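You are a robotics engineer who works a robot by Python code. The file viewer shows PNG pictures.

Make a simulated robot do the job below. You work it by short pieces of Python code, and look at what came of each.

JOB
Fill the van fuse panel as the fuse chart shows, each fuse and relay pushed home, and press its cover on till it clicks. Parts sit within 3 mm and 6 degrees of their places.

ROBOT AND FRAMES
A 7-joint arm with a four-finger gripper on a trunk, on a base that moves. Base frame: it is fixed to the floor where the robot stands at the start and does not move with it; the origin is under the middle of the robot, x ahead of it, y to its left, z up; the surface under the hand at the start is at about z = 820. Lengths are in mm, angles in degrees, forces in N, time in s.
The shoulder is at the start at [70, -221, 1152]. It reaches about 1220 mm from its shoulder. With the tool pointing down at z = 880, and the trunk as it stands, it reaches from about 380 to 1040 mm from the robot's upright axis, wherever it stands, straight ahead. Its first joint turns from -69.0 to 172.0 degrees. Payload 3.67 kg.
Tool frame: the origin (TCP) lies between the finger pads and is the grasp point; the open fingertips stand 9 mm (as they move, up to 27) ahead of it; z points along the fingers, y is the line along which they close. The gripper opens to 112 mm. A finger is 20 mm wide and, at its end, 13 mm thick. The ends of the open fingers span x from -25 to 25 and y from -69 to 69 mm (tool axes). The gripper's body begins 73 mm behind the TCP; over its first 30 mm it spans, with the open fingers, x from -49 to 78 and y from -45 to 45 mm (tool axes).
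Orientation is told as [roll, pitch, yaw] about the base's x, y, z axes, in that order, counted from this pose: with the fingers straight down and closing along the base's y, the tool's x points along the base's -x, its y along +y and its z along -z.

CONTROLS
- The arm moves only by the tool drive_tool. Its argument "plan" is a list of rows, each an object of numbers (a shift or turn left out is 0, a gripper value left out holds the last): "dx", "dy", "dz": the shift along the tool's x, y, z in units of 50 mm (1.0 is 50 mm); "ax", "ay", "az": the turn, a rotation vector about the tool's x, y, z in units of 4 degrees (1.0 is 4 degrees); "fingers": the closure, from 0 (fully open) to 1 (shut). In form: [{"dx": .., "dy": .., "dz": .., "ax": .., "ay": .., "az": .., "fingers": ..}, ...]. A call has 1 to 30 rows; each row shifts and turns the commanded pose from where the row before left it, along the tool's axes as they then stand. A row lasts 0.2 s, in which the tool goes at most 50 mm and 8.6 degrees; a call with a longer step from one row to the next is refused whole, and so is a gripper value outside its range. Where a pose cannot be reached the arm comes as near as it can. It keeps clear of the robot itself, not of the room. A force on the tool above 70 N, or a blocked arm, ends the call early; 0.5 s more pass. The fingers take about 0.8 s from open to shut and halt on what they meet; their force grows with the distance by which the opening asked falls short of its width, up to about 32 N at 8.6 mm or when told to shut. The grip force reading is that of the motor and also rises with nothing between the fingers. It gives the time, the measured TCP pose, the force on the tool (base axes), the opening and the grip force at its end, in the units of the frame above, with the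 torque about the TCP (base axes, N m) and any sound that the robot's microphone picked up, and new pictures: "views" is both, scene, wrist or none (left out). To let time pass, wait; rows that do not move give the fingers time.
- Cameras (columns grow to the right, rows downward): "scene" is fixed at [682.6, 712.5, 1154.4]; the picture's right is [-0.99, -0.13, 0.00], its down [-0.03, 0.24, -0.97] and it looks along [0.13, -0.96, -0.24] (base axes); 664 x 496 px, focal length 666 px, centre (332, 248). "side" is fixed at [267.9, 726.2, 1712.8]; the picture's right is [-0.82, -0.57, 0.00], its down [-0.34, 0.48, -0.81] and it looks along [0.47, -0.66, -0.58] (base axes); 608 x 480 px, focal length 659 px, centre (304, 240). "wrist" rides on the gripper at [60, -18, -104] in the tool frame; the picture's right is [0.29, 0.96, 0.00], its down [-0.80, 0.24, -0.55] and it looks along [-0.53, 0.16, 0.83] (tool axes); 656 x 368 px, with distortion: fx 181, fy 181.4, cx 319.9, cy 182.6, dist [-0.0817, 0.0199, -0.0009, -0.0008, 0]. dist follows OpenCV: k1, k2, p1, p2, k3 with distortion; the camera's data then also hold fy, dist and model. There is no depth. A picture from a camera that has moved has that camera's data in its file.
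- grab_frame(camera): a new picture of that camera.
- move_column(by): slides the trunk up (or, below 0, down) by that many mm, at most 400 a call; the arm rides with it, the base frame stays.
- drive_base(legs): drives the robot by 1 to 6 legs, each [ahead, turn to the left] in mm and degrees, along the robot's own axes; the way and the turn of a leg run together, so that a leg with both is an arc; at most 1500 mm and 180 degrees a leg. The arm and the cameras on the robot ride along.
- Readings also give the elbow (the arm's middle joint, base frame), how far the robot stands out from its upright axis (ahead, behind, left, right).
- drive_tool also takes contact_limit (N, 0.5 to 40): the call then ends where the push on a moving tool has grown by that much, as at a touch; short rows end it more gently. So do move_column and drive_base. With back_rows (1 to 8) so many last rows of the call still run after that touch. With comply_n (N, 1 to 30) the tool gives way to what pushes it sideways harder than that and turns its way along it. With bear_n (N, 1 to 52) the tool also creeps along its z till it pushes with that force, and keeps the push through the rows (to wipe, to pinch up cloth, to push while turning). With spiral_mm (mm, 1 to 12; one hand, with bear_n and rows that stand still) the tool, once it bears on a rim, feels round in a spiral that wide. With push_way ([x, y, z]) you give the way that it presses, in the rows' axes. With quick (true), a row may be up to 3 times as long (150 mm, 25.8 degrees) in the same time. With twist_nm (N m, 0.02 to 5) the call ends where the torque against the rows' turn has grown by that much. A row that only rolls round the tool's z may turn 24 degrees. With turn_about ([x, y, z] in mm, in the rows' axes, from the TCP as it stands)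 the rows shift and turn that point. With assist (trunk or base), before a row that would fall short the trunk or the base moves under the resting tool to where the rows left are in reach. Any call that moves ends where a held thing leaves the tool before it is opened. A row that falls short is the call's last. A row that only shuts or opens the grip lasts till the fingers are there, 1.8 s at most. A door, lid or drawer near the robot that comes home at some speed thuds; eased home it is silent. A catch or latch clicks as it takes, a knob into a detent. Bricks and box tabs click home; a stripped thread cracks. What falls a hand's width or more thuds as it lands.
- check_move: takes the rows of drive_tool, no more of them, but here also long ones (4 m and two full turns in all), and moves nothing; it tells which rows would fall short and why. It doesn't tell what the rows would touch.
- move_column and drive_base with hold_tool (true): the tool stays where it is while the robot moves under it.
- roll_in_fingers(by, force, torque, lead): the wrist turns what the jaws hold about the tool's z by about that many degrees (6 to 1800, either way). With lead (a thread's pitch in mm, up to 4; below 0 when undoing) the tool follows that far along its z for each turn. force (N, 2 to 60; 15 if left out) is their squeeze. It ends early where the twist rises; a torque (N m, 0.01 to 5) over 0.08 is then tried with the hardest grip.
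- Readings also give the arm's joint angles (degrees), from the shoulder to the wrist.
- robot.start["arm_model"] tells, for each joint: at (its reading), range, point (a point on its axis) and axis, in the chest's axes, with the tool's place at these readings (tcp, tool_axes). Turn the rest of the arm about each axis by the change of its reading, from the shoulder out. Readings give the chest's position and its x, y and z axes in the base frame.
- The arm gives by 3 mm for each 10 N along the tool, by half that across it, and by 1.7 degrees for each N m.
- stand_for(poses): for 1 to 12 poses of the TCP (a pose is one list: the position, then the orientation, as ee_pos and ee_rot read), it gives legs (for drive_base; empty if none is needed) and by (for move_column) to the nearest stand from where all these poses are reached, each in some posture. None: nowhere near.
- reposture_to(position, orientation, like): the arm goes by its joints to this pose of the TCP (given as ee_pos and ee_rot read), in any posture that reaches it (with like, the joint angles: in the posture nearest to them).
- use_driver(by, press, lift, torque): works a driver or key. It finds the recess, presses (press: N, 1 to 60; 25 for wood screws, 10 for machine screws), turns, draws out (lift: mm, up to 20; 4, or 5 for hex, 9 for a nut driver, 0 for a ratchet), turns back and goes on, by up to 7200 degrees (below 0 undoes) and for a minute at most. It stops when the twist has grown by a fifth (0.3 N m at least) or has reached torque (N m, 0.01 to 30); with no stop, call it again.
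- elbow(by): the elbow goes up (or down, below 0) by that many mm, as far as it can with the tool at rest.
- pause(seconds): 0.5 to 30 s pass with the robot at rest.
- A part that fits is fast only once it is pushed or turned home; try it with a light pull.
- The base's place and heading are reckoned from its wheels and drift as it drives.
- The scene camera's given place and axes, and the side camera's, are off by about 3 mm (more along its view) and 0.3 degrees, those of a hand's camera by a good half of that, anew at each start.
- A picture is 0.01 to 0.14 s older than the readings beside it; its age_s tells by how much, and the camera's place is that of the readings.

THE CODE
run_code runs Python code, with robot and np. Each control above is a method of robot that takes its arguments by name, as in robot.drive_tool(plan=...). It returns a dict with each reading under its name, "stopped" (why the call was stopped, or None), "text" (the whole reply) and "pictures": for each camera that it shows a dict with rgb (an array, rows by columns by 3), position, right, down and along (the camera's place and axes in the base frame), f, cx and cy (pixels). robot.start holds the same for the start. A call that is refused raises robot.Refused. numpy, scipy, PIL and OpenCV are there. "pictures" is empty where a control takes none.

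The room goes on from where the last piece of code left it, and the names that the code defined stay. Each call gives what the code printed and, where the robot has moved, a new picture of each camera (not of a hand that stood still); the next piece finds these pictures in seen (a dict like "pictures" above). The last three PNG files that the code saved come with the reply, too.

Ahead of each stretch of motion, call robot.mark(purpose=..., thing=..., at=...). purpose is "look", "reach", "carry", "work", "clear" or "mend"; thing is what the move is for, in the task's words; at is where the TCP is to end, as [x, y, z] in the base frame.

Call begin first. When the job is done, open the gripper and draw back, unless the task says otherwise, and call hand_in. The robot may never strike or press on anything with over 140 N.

Request:
begin()

```text
The code runs in /workdir/runs/start0.
time: 0.0
ee_pos: [772.9, -421.0, 1121.4]
ee_rot: [0.0, 0.1, 0.0]
wrist_force: [0.0, 0.3, -0.5]
torque: [-0.03, 0.03, -0.02]
grip_width: 112.0
gripper_force: 0.1
joint angles: [147.4, 3.6, -18.7, 90.7, 8.4, -57.5, -22.2]
elbow: [376.8, -266.4, 1567.8]
trunk travel left (down, up): [-600.0, 240.0]
robot x, y, heading: [0.7, -2.0, -0.3]
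stands out: [838.0, 280.0, 300.0, 500.0]
chest position: [-0.2, -1.4, 1151.5]
chest axes: [[1.0, 0.0, -0.0002], [0.0, 1.0, 0.0004], [0.0002, -0.0004, 1.0]]
at 0 s; pictures: scene, wrist, side
```

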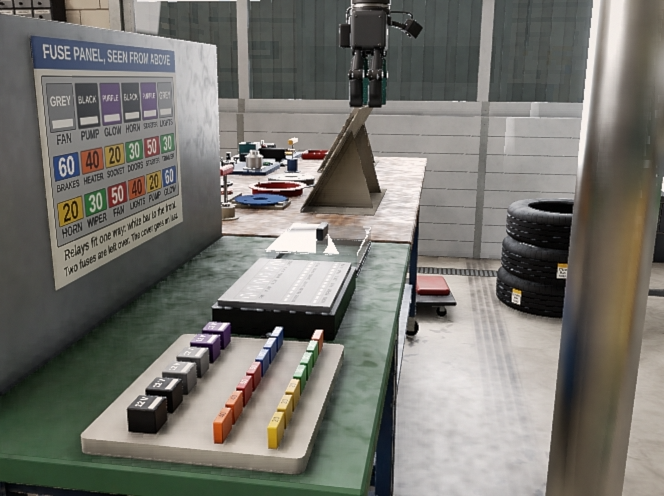

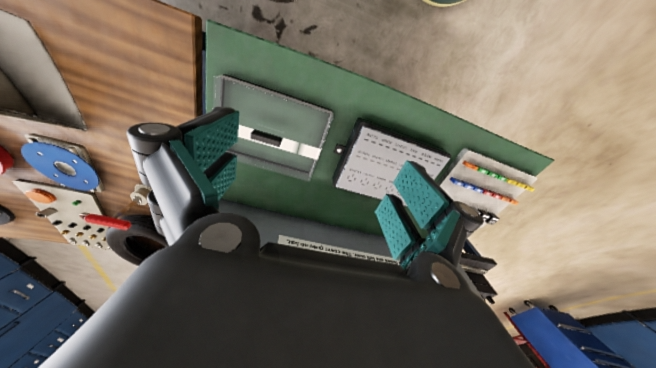

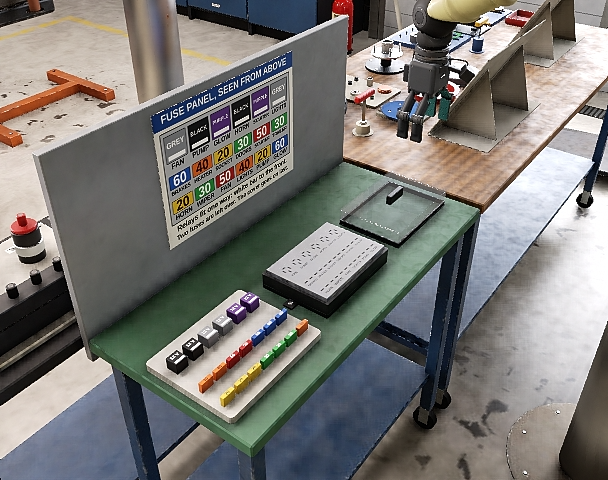

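```python
import cv2, json
from PIL import Image
s=robot.start
for k,v in s.items():
    if k!='pictures': print(k, v)
P0=s['pictures']
for c,p in P0.items():
    print(c,{k:(v if k!='rgb' else v.shape) for k,v in p.items()})
def crop(img,x0,y0,x1,y1,sc,name,interp=cv2.INTER_CUBIC):
    a=img[y0:y1,x0:x1]
    a=cv2.resize(a,None,fx=sc,fy=sc,interpolation=interp)
    Image.fromarray(a).save(name)
crop(P0['scene']['rgb'],20,25,200,300,4,'a.png')
crop(P0['side']['rgb'],130,270,340,440,6,'b.png')
crop(P0['side']['rgb'],250,160,460,330,6,'c.png')
```

```text
stopped None
text time: 0.0
ee_pos: [772.9, -421.0, 1121.4]
ee_rot: [0.0, 0.1, 0.0]
wrist_force: [0.0, 0.3, -0.5]
torque: [-0.03, 0.03, -0.02]
grip_width: 112.0
gripper_force: 0.1
joint angles: [147.4, 3.6, -18.7, 90.7, 8.4, -57.5, -22.2]
elbow: [376.8, -266.4, 1567.8]
trunk travel left (down, up): [-600.0, 240.0]
robot x, y, heading: [0.7, -2.0, -0.3]
stands out: [838.0, 280.0, 300.0, 500.0]
chest position: [-0.2, -1.4, 1151.5]
chest axes: [[1.0, 0.0, -0.0002], [0.0, 1.0, 0.0004], [0.0002, -0.0004, 1.0]]
time 0.0
ee_pos [772.9, -421.0, 1121.4]
ee_rot [0.0, 0.1, 0.0]
wrist_force [0.0, 0.3, -0.5]
torque [-0.03, 0.03, -0.02]
grip_width 112.0
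gripper_force 0.1
joint angles [147.4, 3.6, -18.7, 90.7, 8.4, -57.5, -22.2]
elbow [376.8, -266.4, 1567.8]
trunk travel left (down, up) [-600.0, 240.0]
robot x, y, heading [0.7, -2.0, -0.3]
stands out [838.0, 280.0, 300.0, 500.0]
chest position [-0.2, -1.4, 1151.5]
chest axes [[1.0, 0.0, -0.0002], [0.0, 1.0, 0.0004], [0.0002, -0.0004, 1.0]]
arm_model {'at': [147.43, 3.57, -18.69, 90.73, 8.38, -57.48, -22.22], 'range': [[-66.0, 170.0], [-23.0, 147.0], [-147.0, 147.0], [2.0, 144.0], [-164.0, 164.0], [-115.0, 115.0], [-172.0, 172.0]], 'point': [[69.8, -135.7, 0.1], [69.8, -221.1, 0.2], [153.6, -230.7, 131.4], [377.9, -264.9, 418.4], [517.8, -316.4, 366.4], [772.6, -420.6, 191.1], [772.7, -420.6, 136.1]], 'axis': [[0.0, -1.0, 0.0004], [0.8429, -0.0002, -0.5381], [0.5371, -0.0619, 0.8413], [0.3018, 0.9454, -0.1231], [0.7808, -0.3192, -0.5371], [-0.3784, -0.9257, 0.0001], [0.0004, -0.0003, -1.0]], 'slides': [False, False, False, False, False, False, False], 'tcp': [772.7, -420.6, -30.4], 'tool_axes': [[-1.0, 0.0002, -0.0004], [0.0002, 1.0, -0.0003], [0.0004, -0.0003, -1.0]]}
scene {'position': array([ 682.6,  712.5, 1154.4]), 'right': array([-0.991 , -0.1338,  0.    ]), 'down': array([-0.0324,  0.2397, -0.9703]), 'along': array([ 0.1298, -0.9616, -0.2419]), 'f': 666.1, 'cx': 332.0, 'cy': 248.0, 'age_s': 0.105, 'rgb': (496, 664, 3)}
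wrist {'position': array([ 712.6, -438.8, 1224.6]), 'right': array([-2.871e-01,  9.580e-01, -2.000e-04]), 'down': array([0.7972, 0.2391, 0.5543]), 'along': array([ 0.5311,  0.159 , -0.8323]), 'f': 181.0, 'cx': 319.9, 'cy': 182.6, 'fy': 181.4, 'dist': array([-0.0817,  0.0199, -0.0009, -0.0008,  0.    ]), 'model': 'radial', 'age_s': 0.094, 'rgb': (368, 656, 3)}
side {'position': array([ 267.9,  726.2, 1712.8]), 'right': array([-0.8191, -0.5737,  0.    ]), 'down': array([-0.3353,  0.4787, -0.8114]), 'along': array([ 0.4655, -0.6646, -0.5845]), 'f': 659.4, 'cx': 304.0, 'cy': 240.0, 'age_s': 0.112, 'rgb': (480, 608, 3)}
at 0 s; pictures: a.png, b.png, c.png
```

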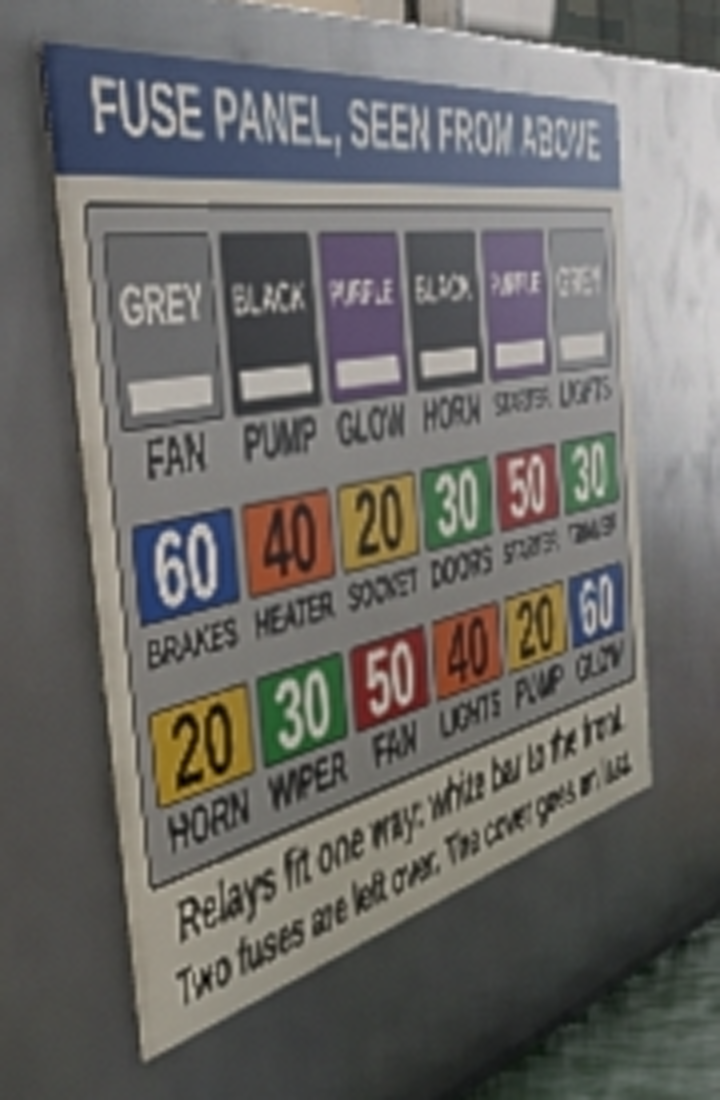

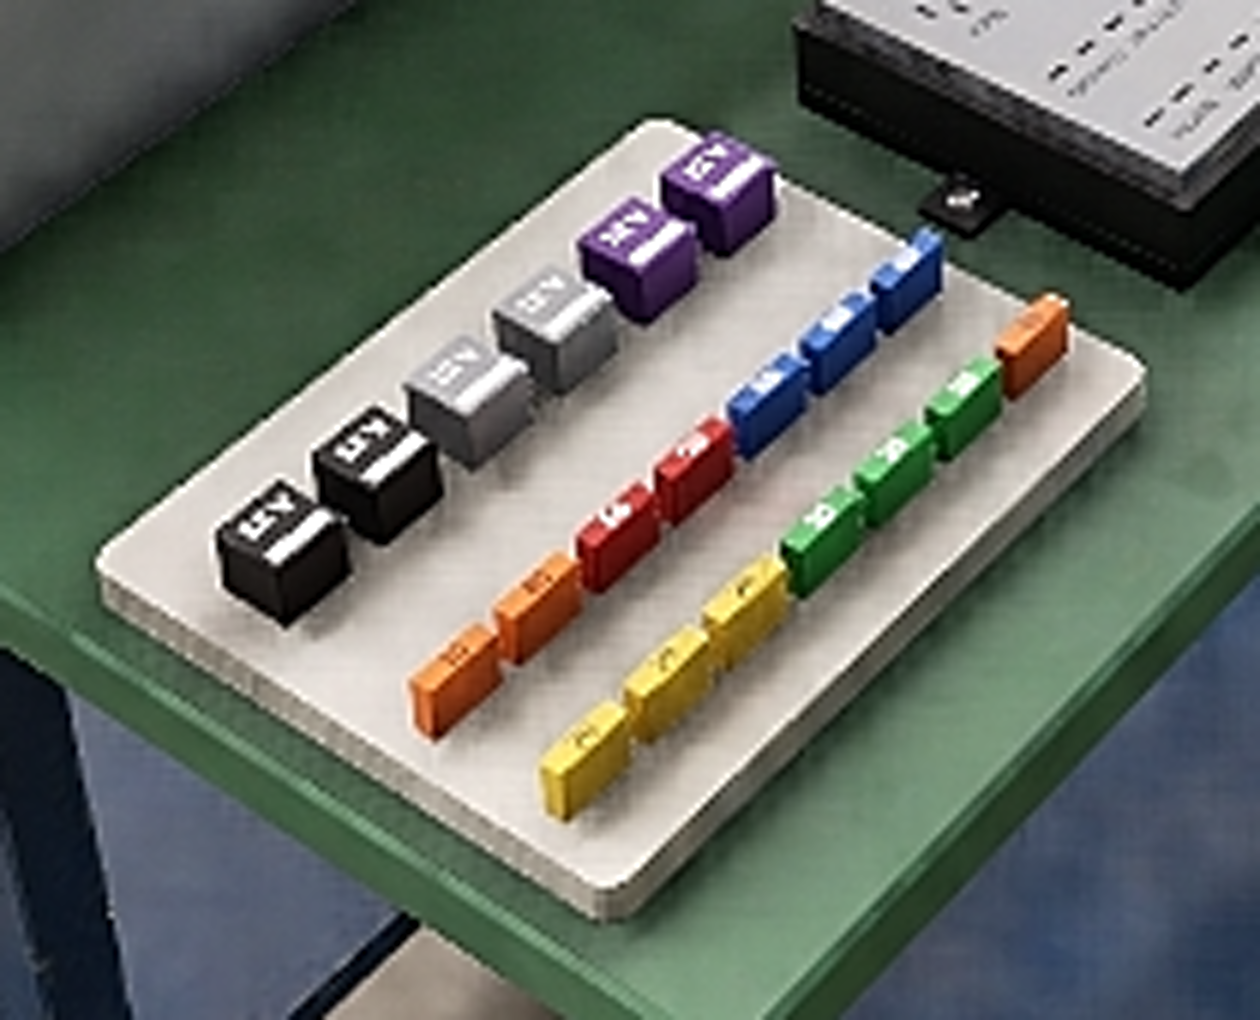

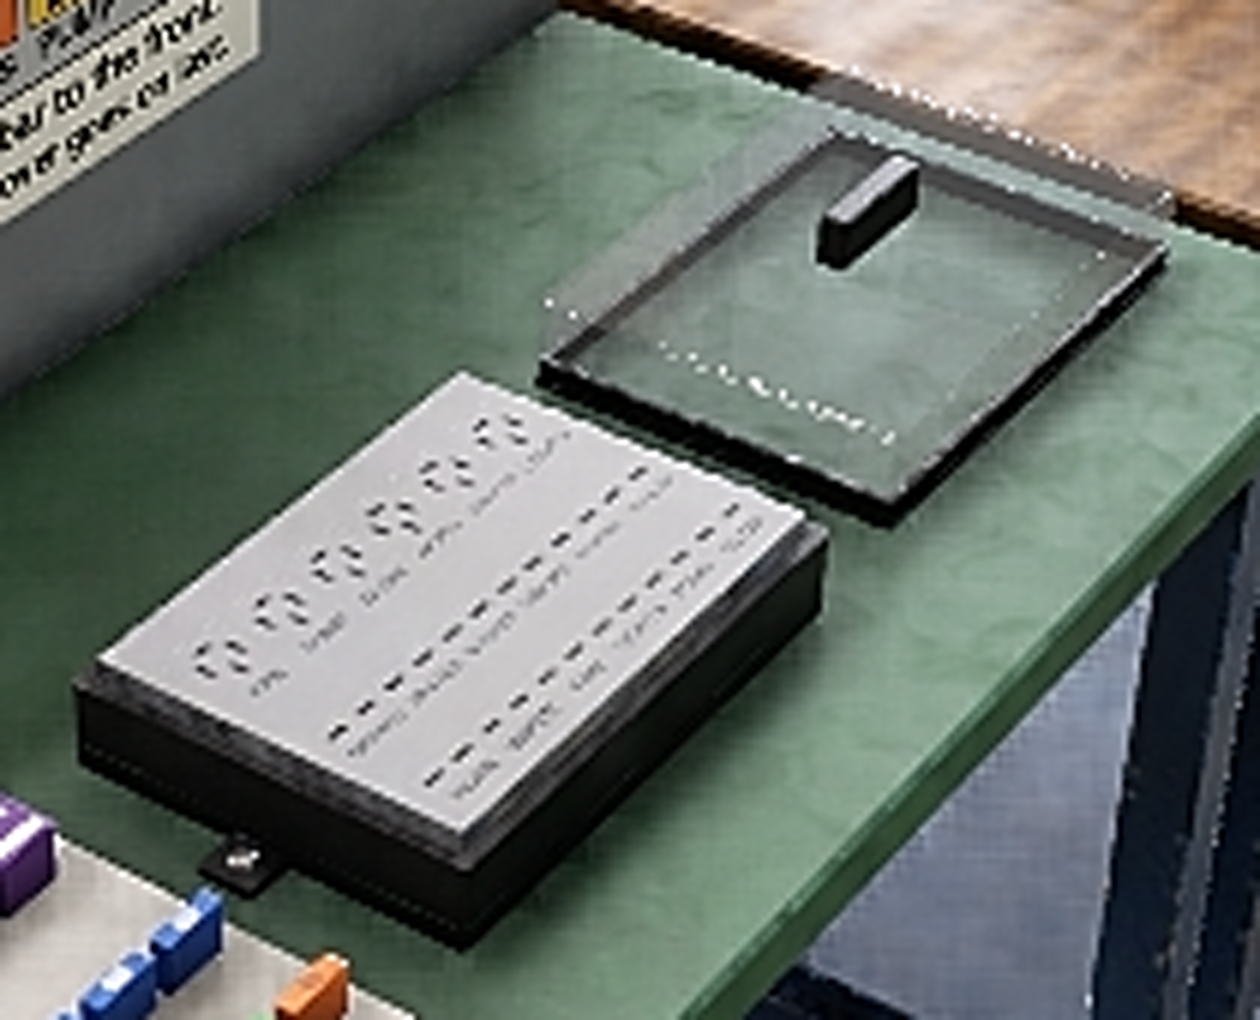

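```python
def avg(cam,n=8):
    fs=[robot.grab_frame(camera=cam) for i in range(n)]
    ps=[f['pictures'][cam] for f in fs]
    p=dict(ps[-1]); p['rgb']=np.clip(np.mean([q['rgb'].astype(float) for q in ps],0)+.5,0,255).astype(np.uint8)
    return p
A={c:avg(c,10) for c in ['scene','side','wrist']}
crop(A['scene']['rgb'],70,310,360,480,4.5,'a.png',cv2.INTER_LANCZOS4)
crop(A['scene']['rgb'],200,210,390,345,7,'b.png',cv2.INTER_LANCZOS4)
crop(A['wrist']['rgb'],200,60,560,260,4,'c.png',cv2.INTER_LANCZOS4)
print(robot.grab_frame(camera='side')['text'])
```

```text
taken
at 0 s; pictures: a.png, b.png, c.png
```

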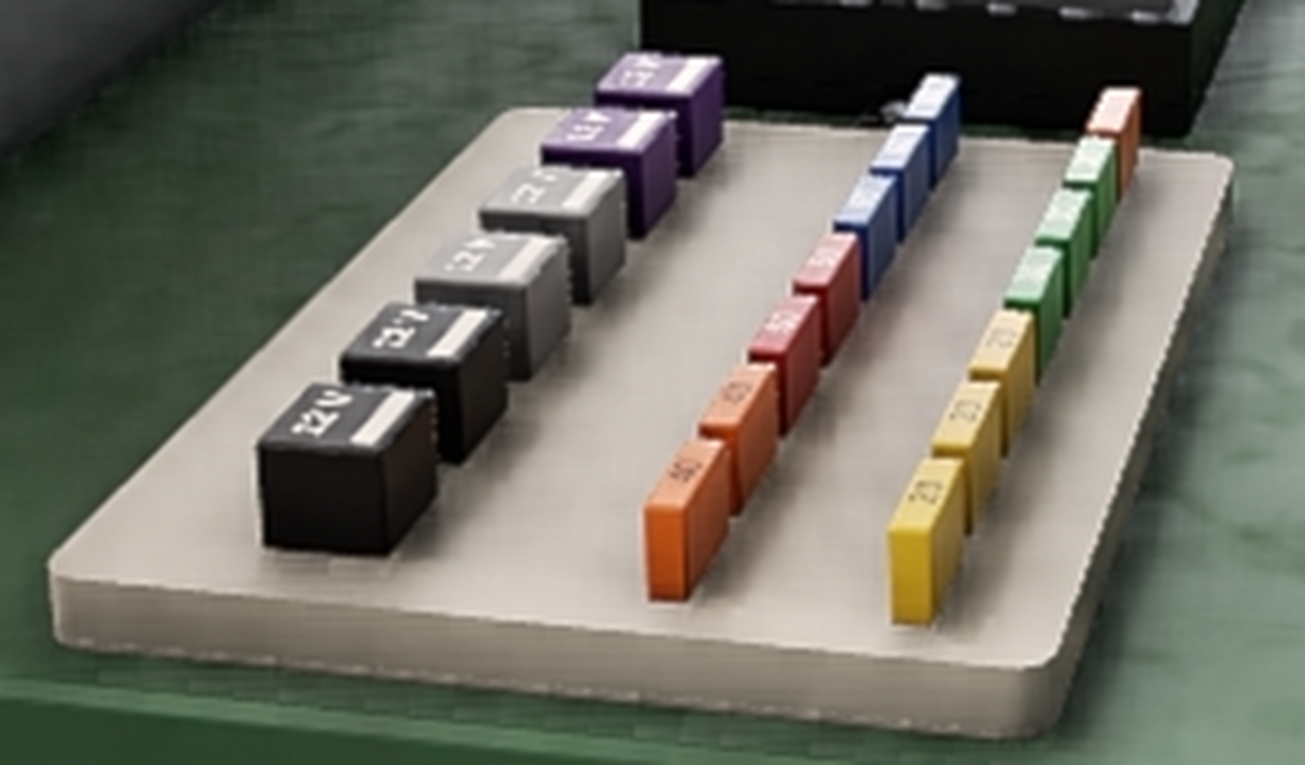

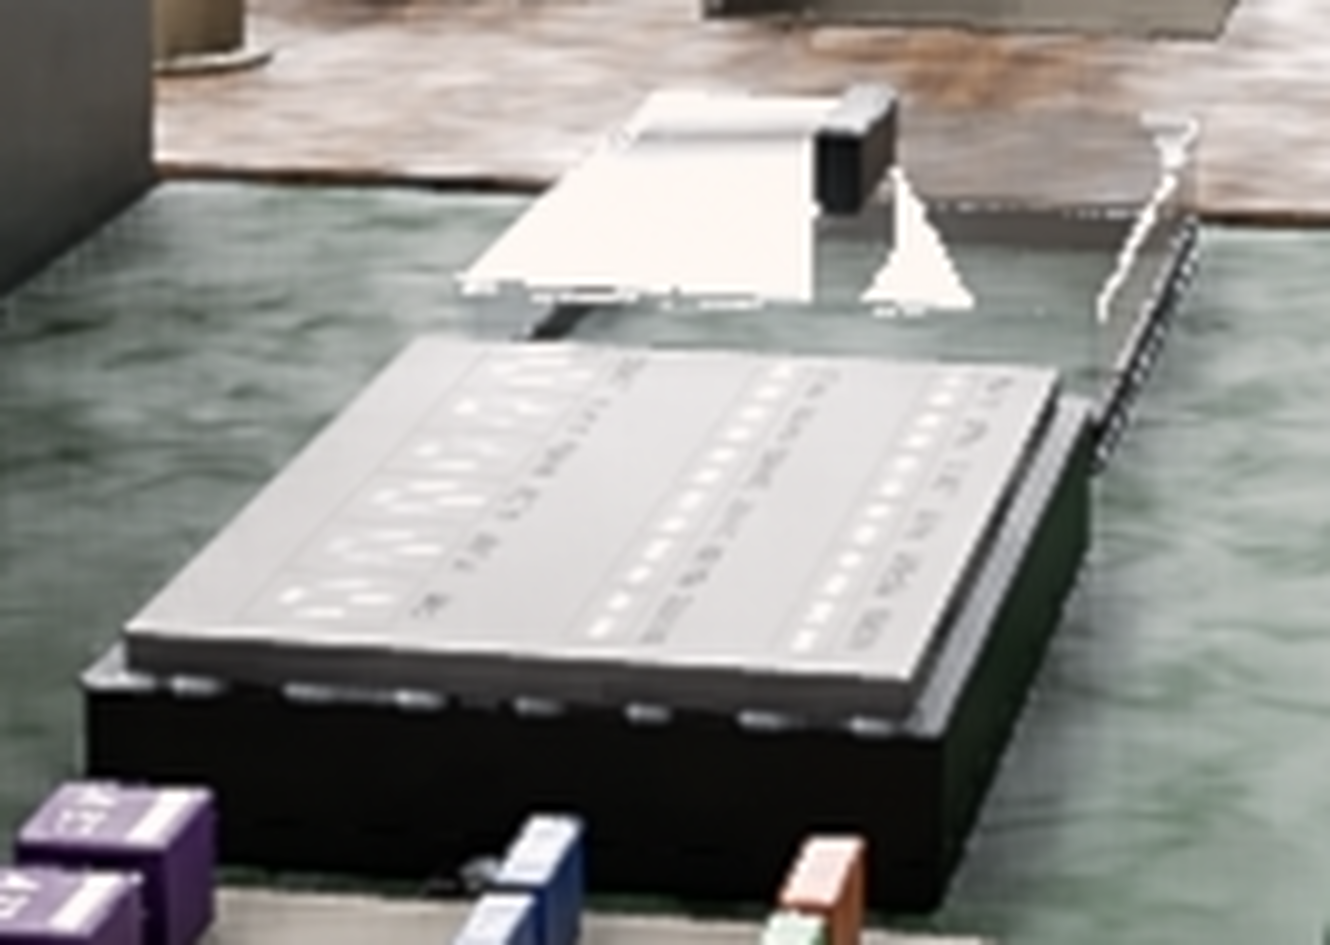

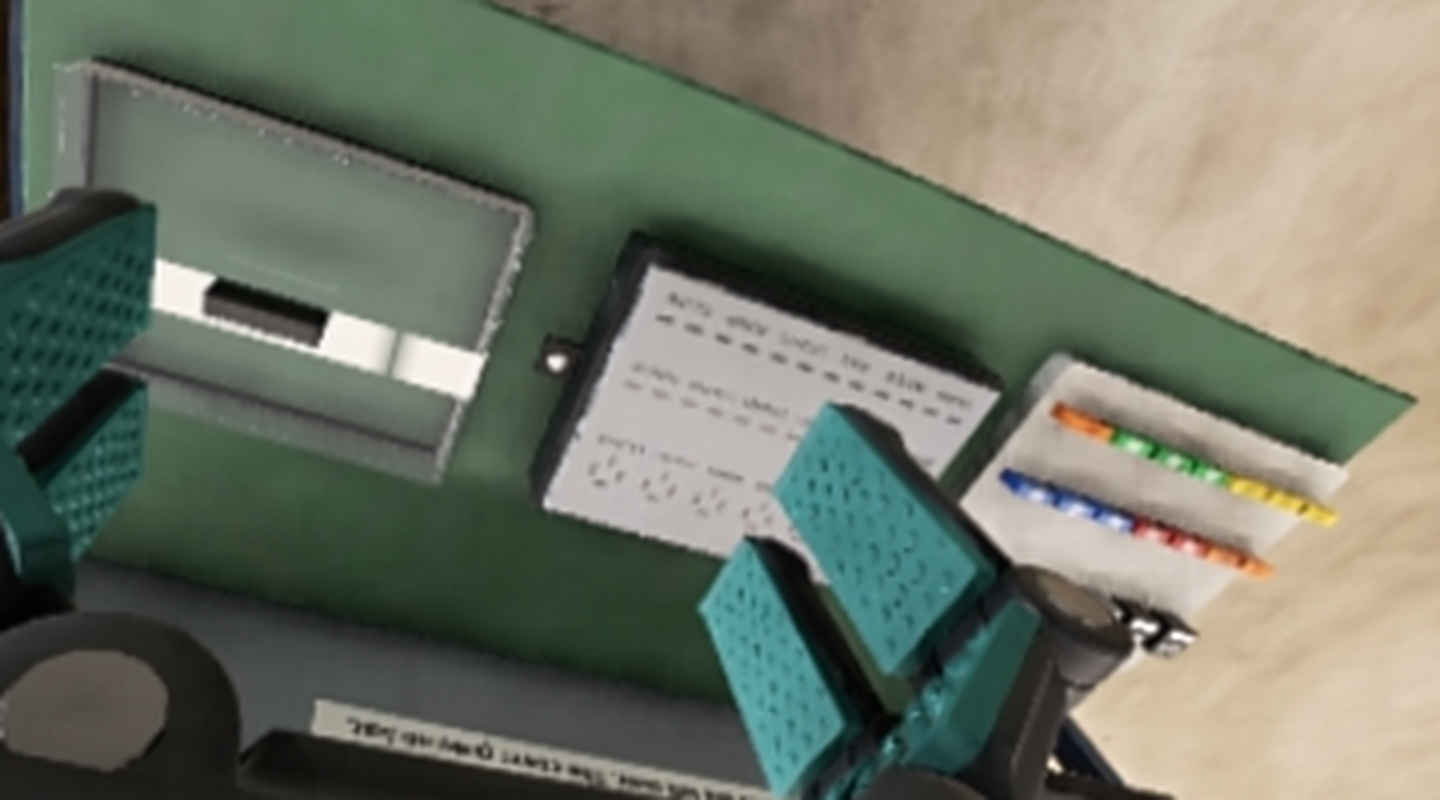

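```python
from scipy.spatial.transform import Rotation as Rot
from scipy.optimize import least_squares
np.set_printoptions(precision=2,suppress=True,linewidth=160)
def camR(p): return np.array([p['right'],p['down'],p['along']],float)
def proj(p,X):
    X=np.atleast_2d(np.array(X,float)); c=(X-p['position'])@camR(p).T
    x=c[:,0]/c[:,2]; y=c[:,1]/c[:,2]
    if 'dist' in p:
        k1,k2,p1,p2,k3=p['dist']; r2=x*x+y*y; f=1+k1*r2+k2*r2*r2+k3*r2**3
        x,y=x*f+2*p1*x*y+p2*(r2+2*x*x), y*f+p1*(r2+2*y*y)+2*p2*x*y
    return np.c_[p['f']*x+p['cx'],p.get('fy',p['f'])*y+p['cy']]
def ray(p,uv):
    uv=np.array(uv,float)
    if 'dist' in p:
        K=np.array([[p['f'],0,p['cx']],[0,p['fy'],p['cy']],[0,0,1]])
        xy=cv2.undistortPointsIter(uv.reshape(1,1,2),K,np.array(p['dist']),None,None,(3,100,1e-9)).ravel()
    else: xy=(uv-[p['cx'],p['cy']])/p['f']
    d=np.array([xy[0],xy[1],1])@camR(p); return d/np.linalg.norm(d)
def onz(p,uv,z):
    d=ray(p,uv); return p['position']+d*(z-p['position'][2])/d[2]
def tri(obs):
    M=np.zeros((3,3)); b=np.zeros(3)
    for p,uv in obs:
        d=ray(p,uv); Q=np.eye(3)-np.outer(d,d); M+=Q; b+=Q@p['position']
    X=np.linalg.solve(M,b)
    return X,[np.round(proj(p,X)[0]-uv,1) for p,uv in obs]
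sc1=lambda x,y:(70+x/4.5,310+y/4.5)
sc2=lambda x,y:(200+x/7,210+y/7)
sd1=lambda x,y:(130+x/6,270+y/6)
sd2=lambda x,y:(250+x/6,160+y/6)
wr=lambda x,y:(200+x/4,60+y/4)
S,D,W=A['scene'],A['side'],A['wrist']
for n,o in {
'panel back-left':[(S,sc2(124,632)),(D,sd2(98,660))],
'panel front-left':[(S,sc2(908,682)),(D,sd2(461,833)),(W,wr(1000,396))],
'panel front-right':[(S,sc2(1058,368)),(D,sd2(808,514)),(W,wr(651,264))],
'panel back-right':[(S,sc2(417,337)),(D,sd2(463,371)),(W,wr(543,507))],
'box front-left top':[(S,sc2(943,738)),(D,sd2(467,873))],
'box front-left bot':[(S,sc2(938,912)),(D,sd2(463,950))],
'handle top near':[(S,sc2(840,133)),(D,sd2(833,220))],
'handle top far':[(S,sc2(873,88)),(D,sd2(908,157))],
'handle bot near':[(S,sc2(840,213)),(D,sd2(830,265))],
'yellow0 top':[(S,sc1(926,493)),(D,sd1(585,738))],
'yellow0 bot corner':[(S,sc1(930,625)),(D,sd1(566,822))],
'orange0 top':[(S,sc1(686,472)),(D,sd1(455,657))],
'orange last top':[(S,sc1(1113,110)),(D,sd1(1032,322))],
'blue last top':[(S,sc1(932,95)),(D,sd1(905,260))],
'black0 top':[(S,sc1(347,418)),(D,sd1(282,522))],
'black0 bot corner':[(S,sc1(388,555)),(D,sd1(286,627))],
'purple1 top':[(S,sc1(658,74)),(D,sd1(718,168))],
'tray corner':[(S,sc1(1045,665)),(D,sd1(608,888))],
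}.items():
    print(n,*tri(o))
```

```text
panel back-left [ 943.43 -100.49  871.95] [array([1.5, 1. ]), array([-0.8, -0.8])]
panel front-left [ 794.81 -103.84  866.38] [array([0.8, 2. ]), array([-0.1, -1.3]), array([0.3, 0.2])]
panel front-right [ 789.27 -325.74  865.95] [array([1.3, 2.4]), array([ 0.3, -1.6]), array([0.4, 1.1])]
panel back-right [ 942.48 -329.12  867.08] [array([1.2, 2.3]), array([-0.1, -1.6]), array([0.3, 0.5])]
box front-left top [785.89 -91.82 861.31] [array([1.4, 1.1]), array([-0.7, -0.9])]
box front-left bot [786.85 -92.26 826.89] [array([1.4, 1.1]), array([-0.7, -0.9])]
handle top near [ 861.88 -466.33  891.5 ] [array([1.1, 0.8]), array([-0.7, -0.8])]
handle top far [ 861.65 -527.14  890.65] [array([1.3, 0.9]), array([-0.8, -0.9])]
handle bot near [ 862.25 -468.    869.58] [array([1.1, 0.8]), array([-0.7, -0.8])]
yellow0 top [801.39 189.66 863.38] [array([2.2, 1.8]), array([-0.8, -1.2])]
yellow0 bot corner [798.39 203.07 842.87] [array([1.9, 1.6]), array([-0.7, -1.1])]
orange0 top [850.3  188.86 864.22] [array([2. , 1.6]), array([-0.8, -1.1])]
orange last top [797.14 -20.3  862.26] [array([1.6, 1.3]), array([-0.8, -1. ])]
blue last top [845.25 -18.25 864.78] [array([1.7, 1.3]), array([-0.8, -1. ])]
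black0 top [924.18 181.26 867.55] [array([1.6, 1. ]), array([-0.7, -0.7])]
black0 bot corner [909.98 197.79 846.79] [array([1.7, 1.2]), array([-0.7, -0.8])]
purple1 top [919.36 -15.83 868.03] [array([1.6, 1.1]), array([-0.8, -0.9])]
tray corner [773.95 213.82 842.75] [array([1.8, 1.7]), array([-0.6, -1.1])]
at 0 s; pictures: none, as the robot has not moved
```

```python
R0=np.diag([-1.,1,-1])
def Rof(rpy): return Rot.from_euler('xyz',rpy,degrees=True).as_matrix()@R0
def rpyof(R): return Rot.from_matrix(R@R0.T).as_euler('xyz',degrees=True)
def Rtool(tilt,yaw=0):
    s,c=np.sin(np.radians(tilt)),np.cos(np.radians(tilt))
    R=np.array([[0,-c,-s],[-1,0,0],[0,s,-c]]).T
    return Rot.from_euler('z',yaw,degrees=True).as_matrix()@R
p0=np.array(s['ee_pos']); Rr=Rof(s['ee_rot'])
def show(p,box,sc,name,pts=(),lines=(),off=0.0):
    x0,y0,x1,y1=box
    a=cv2.resize(p['rgb'][y0:y1,x0:x1],None,fx=sc,fy=sc,interpolation=cv2.INTER_CUBIC).copy()
    f=lambda X:((proj(p,X)+off-[x0,y0])*sc-0.5)
    for X in pts:
        for q in f(X): cv2.circle(a,(int(q[0]*16),int(q[1]*16)),2*16,(255,0,0),-1,cv2.LINE_AA,4)
    for L in lines:
        q=(f(L)*16).astype(np.int32); cv2.polylines(a,[q],False,(255,0,255),1,cv2.LINE_AA,4)
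    if name: Image.fromarray(a).save(name)
    return a
pts=[p0+Rr@np.array([x,y,9]) for x in (25,5,-5,-25) for y in (-56,56)]
show(W,(110,80,500,310),3.5,'a.png',pts)
pts2=pts+[p0+Rr@np.array([x,y,9]) for x in (25,5,-5,-25) for y in (-69,69)]
show(S,(320,0,440,125),8,'b.png',pts2)
show(D,(380,10,500,155),7,'c.png',pts2)
print(tri([(S,(222,236)),(D,(343,162))]), onz(D,(90,345),822), tri([(S,(217,45)),(D,(347,15))]))
print(rpyof(Rtool(35)))
poses=[list(np.array([x,y,z]))+list(rpyof(Rtool(35))) for x,y,z in [(924,180,880),(800,190,880),(924,-300,880),(800,-300,880),(924,180,960)]]
print(robot.stand_for(poses=[[float(v) for v in q] for q in poses])['text'])
def row(pa,Ra,pb,Rb,f=None):
    d=Ra.T@(np.array(pb)-pa)/50; r=Rot.from_matrix(Ra.T@Rb).as_rotvec(degrees=True)/4
    o=dict(dx=d[0],dy=d[1],dz=d[2],ax=r[0],ay=r[1],az=r[2]); o={k:float(v) for k,v in o.items()}
    if f is not None: o['fingers']=float(f)
    return o
seq=[(p0,Rr),(np.array([865,-220,1000.]),Rtool(5)),(np.array([924,180,940.]),Rtool(35)),(np.array([924,180,875.]),Rtool(35)),(np.array([800,190,875.]),Rtool(35)),(np.array([800,-300,890.]),Rtool(35)),(np.array([924,-300,890.]),Rtool(35)),(np.array([862,-500,900.]),Rtool(0))]
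r=robot.check_move(plan=[row(*a,*b) for a,b in zip(seq,seq[1:])]); print(r)
```

```text
(array([1100.86, -643.72,  829.13]), [array([2. , 1.3]), array([-1.3, -1.2])]) [1114.06  224.22  822.  ] (array([1098.73, -640.3 , 1226.72]), [array([-0.2, -0.2]), array([0.2, 0.2])])
[  0. -35.  90.]
legs: [[150.0, 0.0]]
by: 0.0
{'stopped': None, 'text': 'every row is in reach', 'every row is in reach': '', 'pictures': {}}
at 0 s; pictures: scene, wrist, side, a.png, b.png, c.png
```

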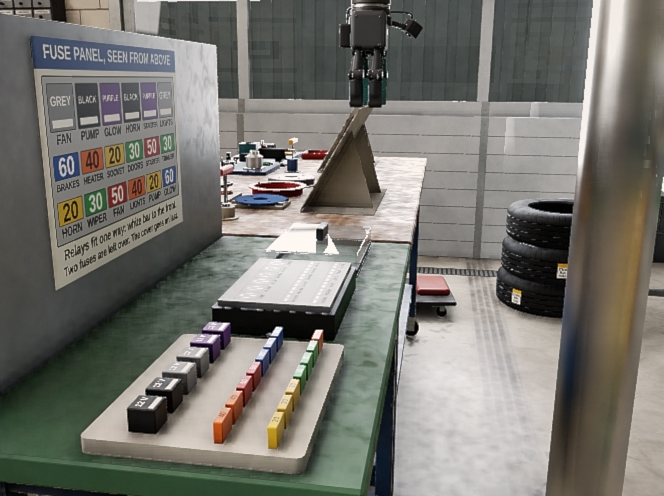

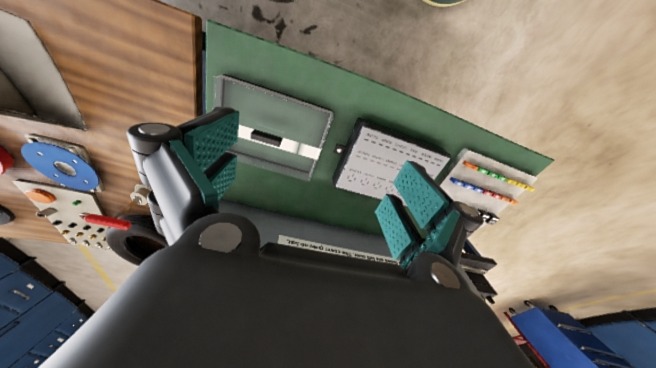

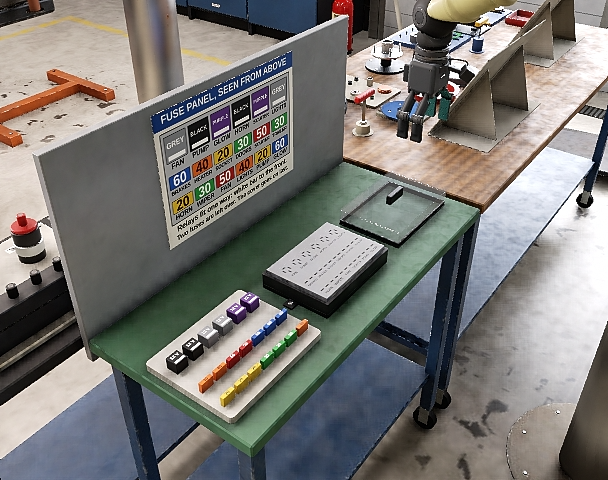

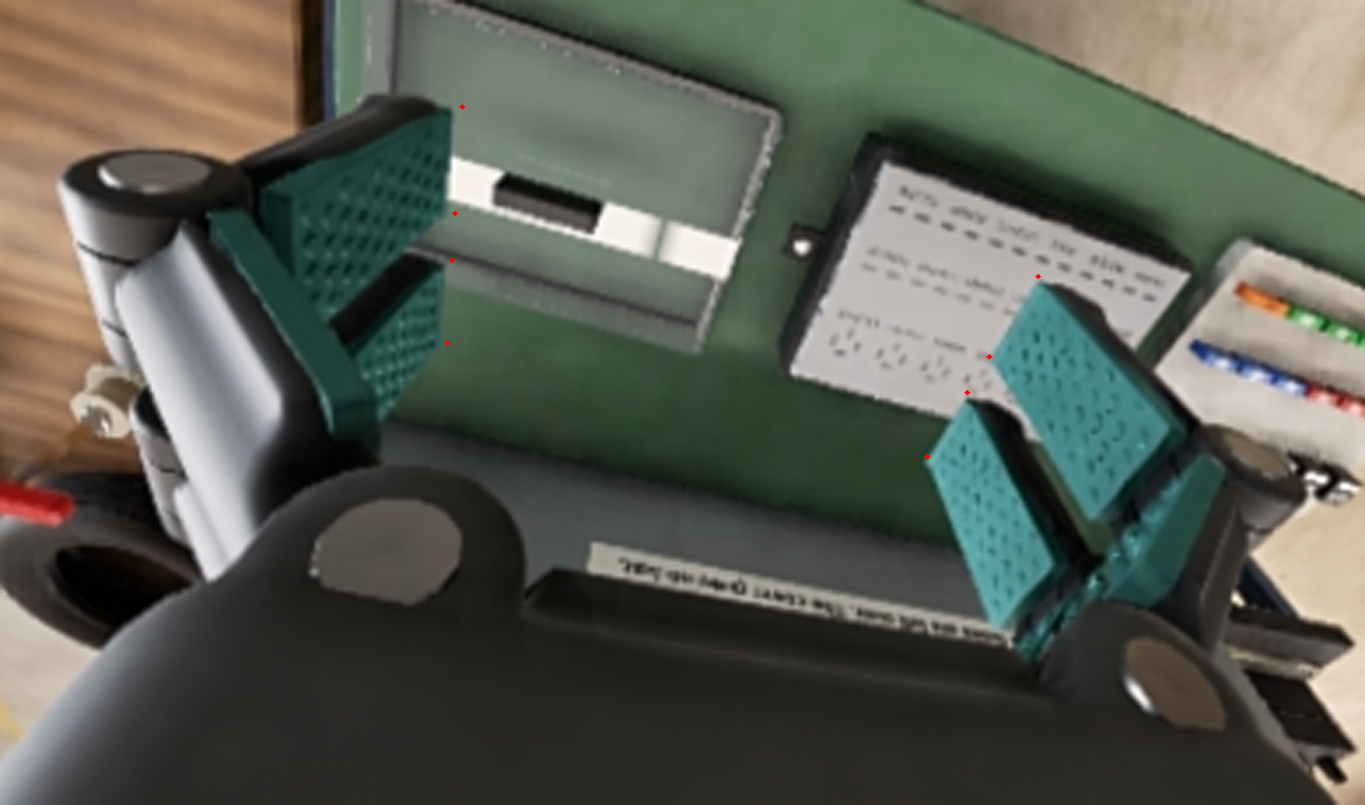

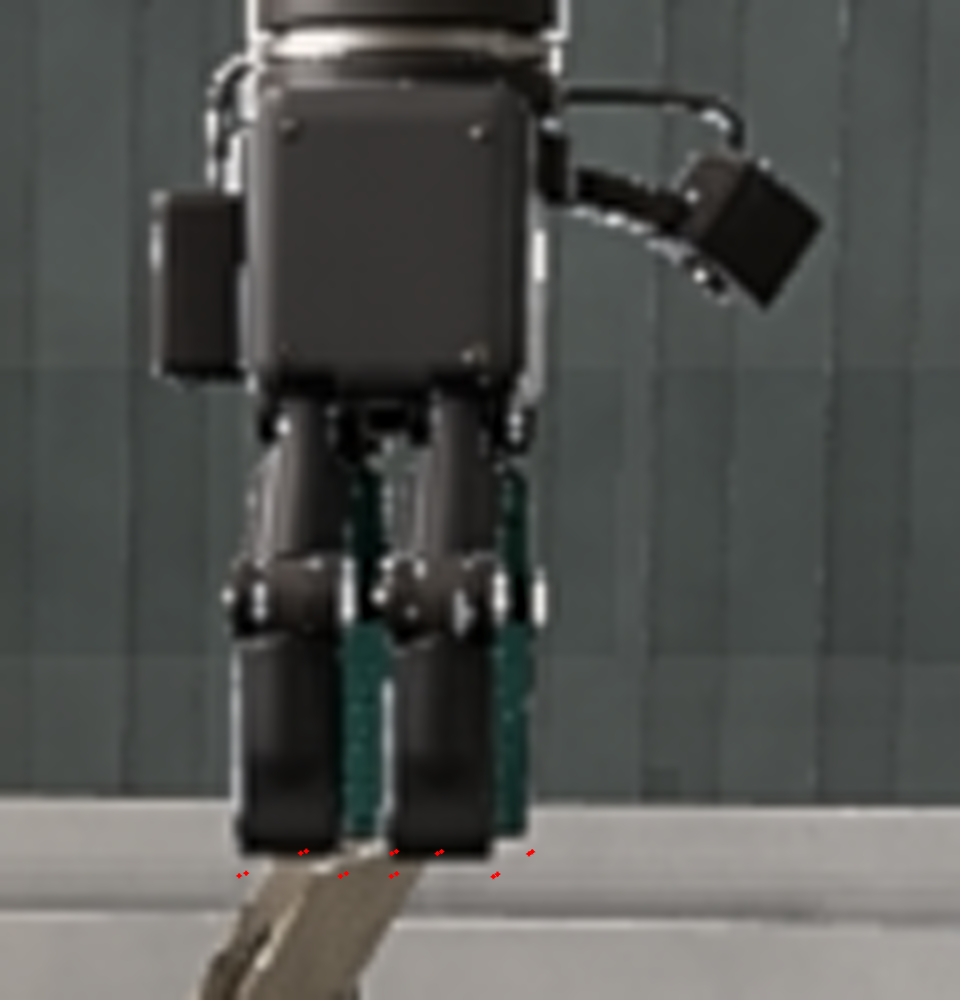

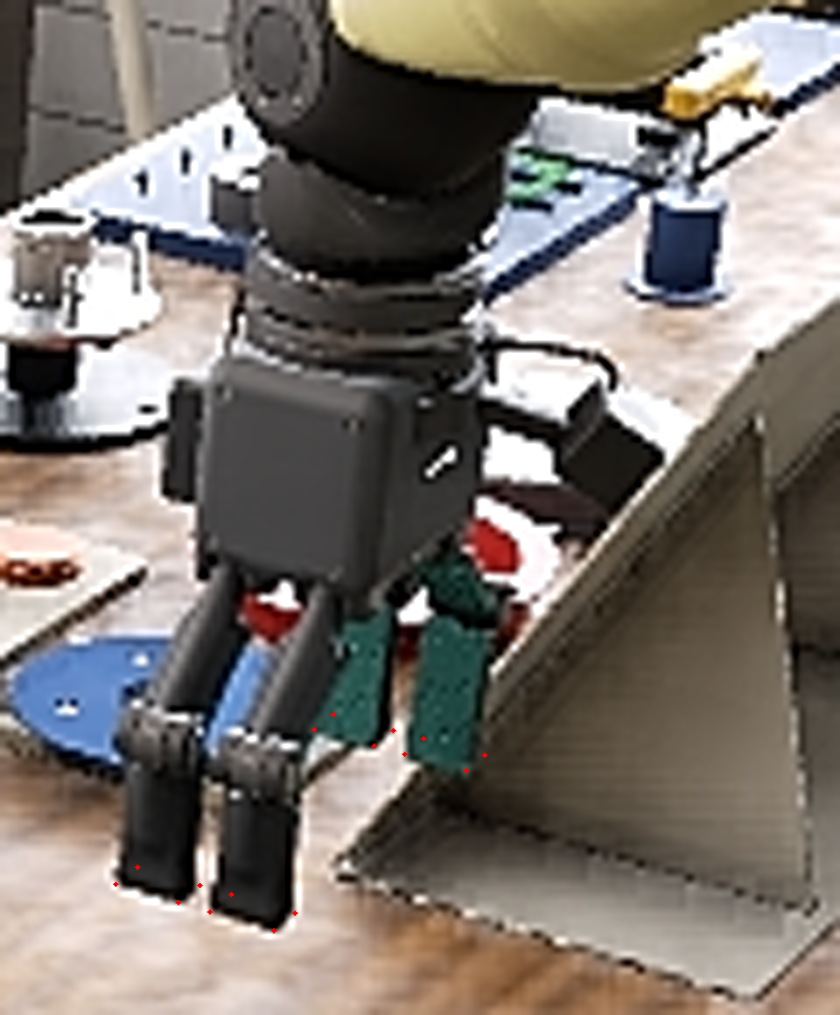

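```python
from scipy.spatial.transform import Slerp
class St: pass
st=St(); st.p=p0.copy(); st.R=Rr.copy(); st.f=0.0; st.last=s; st.log=[]
def meas(r=None):
    r=r or st.last
    return np.array(r['ee_pos'],float),Rof(r['ee_rot'])
def smooth_path(pts,rad):
    # polyline with rounded corners, densely sampled
    pts=[np.array(q,float) for q in pts]; out=[pts[0]]
    for a,b,c in zip(pts,pts[1:],pts[2:]):
        la,lc=np.linalg.norm(b-a),np.linalg.norm(c-b)
        ra,rc=min(rad,la*0.5),min(rad,lc*0.5)
        A_=b+(a-b)/la*ra; C_=b+(c-b)/lc*rc
        for t in np.linspace(0,1,12): out.append((1-t)**2*A_+2*t*(1-t)*b+t*t*C_)
    out.append(pts[-1]); return np.array(out)
def plan_to(pts,R=None,f=None,v=42,w=7.5,rad=40,frange=(0,1),rrange=(0,1),hold=0,nmin=1,ease=True,start=None):
    pa,Ra=(st.p,st.R) if start is None else start
    R=Ra if R is None else R
    path=smooth_path([pa]+list(pts),rad); sl=np.r_[0,np.cumsum(np.linalg.norm(np.diff(path,axis=0),axis=1))]
    L=sl[-1]; rv=Rot.from_matrix(Ra.T@R).as_rotvec(); ang=np.degrees(np.linalg.norm(rv))/(rrange[1]-rrange[0])
    n=nmin
    while True:
        wts=np.ones(n)
        if ease and n>=3: wts[0]=0.5; wts[-1]=0.4
        if ease and n>=6: wts[0]=0.35; wts[1]=0.75; wts[-1]=0.25; wts[-2]=0.65
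        wts/=wts.sum()
        if wts.max()*L<=v and wts.max()*ang<=w: break
        n+=1
    u=np.cumsum(wts); rows=[]; pp,RR=pa,Ra; f0=st.f
    for t in u:
        q=np.array([np.interp(t*L,sl,path[:,i]) for i in range(3)]) if L>1e-9 else pa
        tr=np.clip((t-rrange[0])/(rrange[1]-rrange[0]),0,1)
        Q=Ra@Rot.from_rotvec(rv*tr).as_matrix()
        ff=None
        if f is not None and t>=frange[0]: ff=f
        rows.append(row(pp,RR,q,Q,ff)); pp,RR=q,Q
    for i in range(hold): rows.append(dict(dx=0.))
    return rows,pp,RR
def brief(r):
    p,R=meas(r)
    e=Rot.from_matrix(R@st.R.T).as_rotvec(degrees=True)
    extra={k:v for k,v in r.items() if k not in s and k!='pictures'}
    print('t',r['time'],'pos',p,'err',p-st.p,'roterr',e,'F',r['wrist_force'],'T',r['torque'],'w',r['grip_width'],'gf',r['gripper_force'],'stop',r['stopped'],extra if extra else '')
def go(pts,R=None,f=None,views='none',kw={},quiet=False,**k):
    rows,pp,RR=plan_to(pts,R,f,**k)
    r=robot.drive_tool(plan=rows,views=views,**kw)
    st.p,st.R=pp,RR
    if f is not None: st.f=f
    st.last=r; st.log.append((pp.copy(),RR.copy(),{k:v for k,v in r.items() if k!='pictures'}))
    if not quiet: brief(r)
    return r
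V=[]
def snap(name,n=4):
    p=avg('wrist',n); p['tcp'],p['Rt']=meas(); p['name']=name; p['w']=st.last['grip_width']; V.append(p); return p
W['tcp'],W['Rt']=p0,Rr; W['name']='start'; W['w']=112; V.append(W)
robot.mark(purpose='reach',thing='yellow 20 A fuse',at=[801,180,875])
r=go([(865,-250,935)],Rtool(0),hold=1)
print(r['text'])
p=snap('panel')
crop(p['rgb'],170,20,500,300,4,'a.png')
```

```text
t 3.6 pos [ 866.2 -249.6  934.5] err [ 1.2  0.4 -0.5] roterr [-0.3  0.1 -0.3] F [0.0, -0.3, -0.1] T [0.0, -0.03, 0.01] w 112.0 gf 0.1 stop None {"joints allow a turn about the tool's z of": [200.0, -110.0]}
time: 3.6
ee_pos: [866.2, -249.6, 934.5]
ee_rot: [0.1, 0.3, 89.7]
wrist_force: [0.0, -0.3, -0.1]
torque: [0.0, -0.03, 0.01]
grip_width: 112.0
gripper_force: 0.1
joint angles: [129.7, 9.1, 7.9, 83.4, -16.4, -48.0, -80.5]
elbow: [487.3, -298.5, 1451.8]
joints allow a turn about the tool's z of: [200.0, -110.0]
trunk travel left (down, up): [-600.0, 240.0]
robot x, y, heading: [0.7, -2.0, -0.3]
stands out: [944.0, 280.0, 300.0, 370.0]
chest position: [-0.3, -1.4, 1151.7]
chest axes: [[1.0, 0.0, -0.0001], [0.0, 1.0, 0.0003], [0.0001, -0.0003, 1.0]]
at 4 s; pictures: scene, wrist, side, a.png
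```

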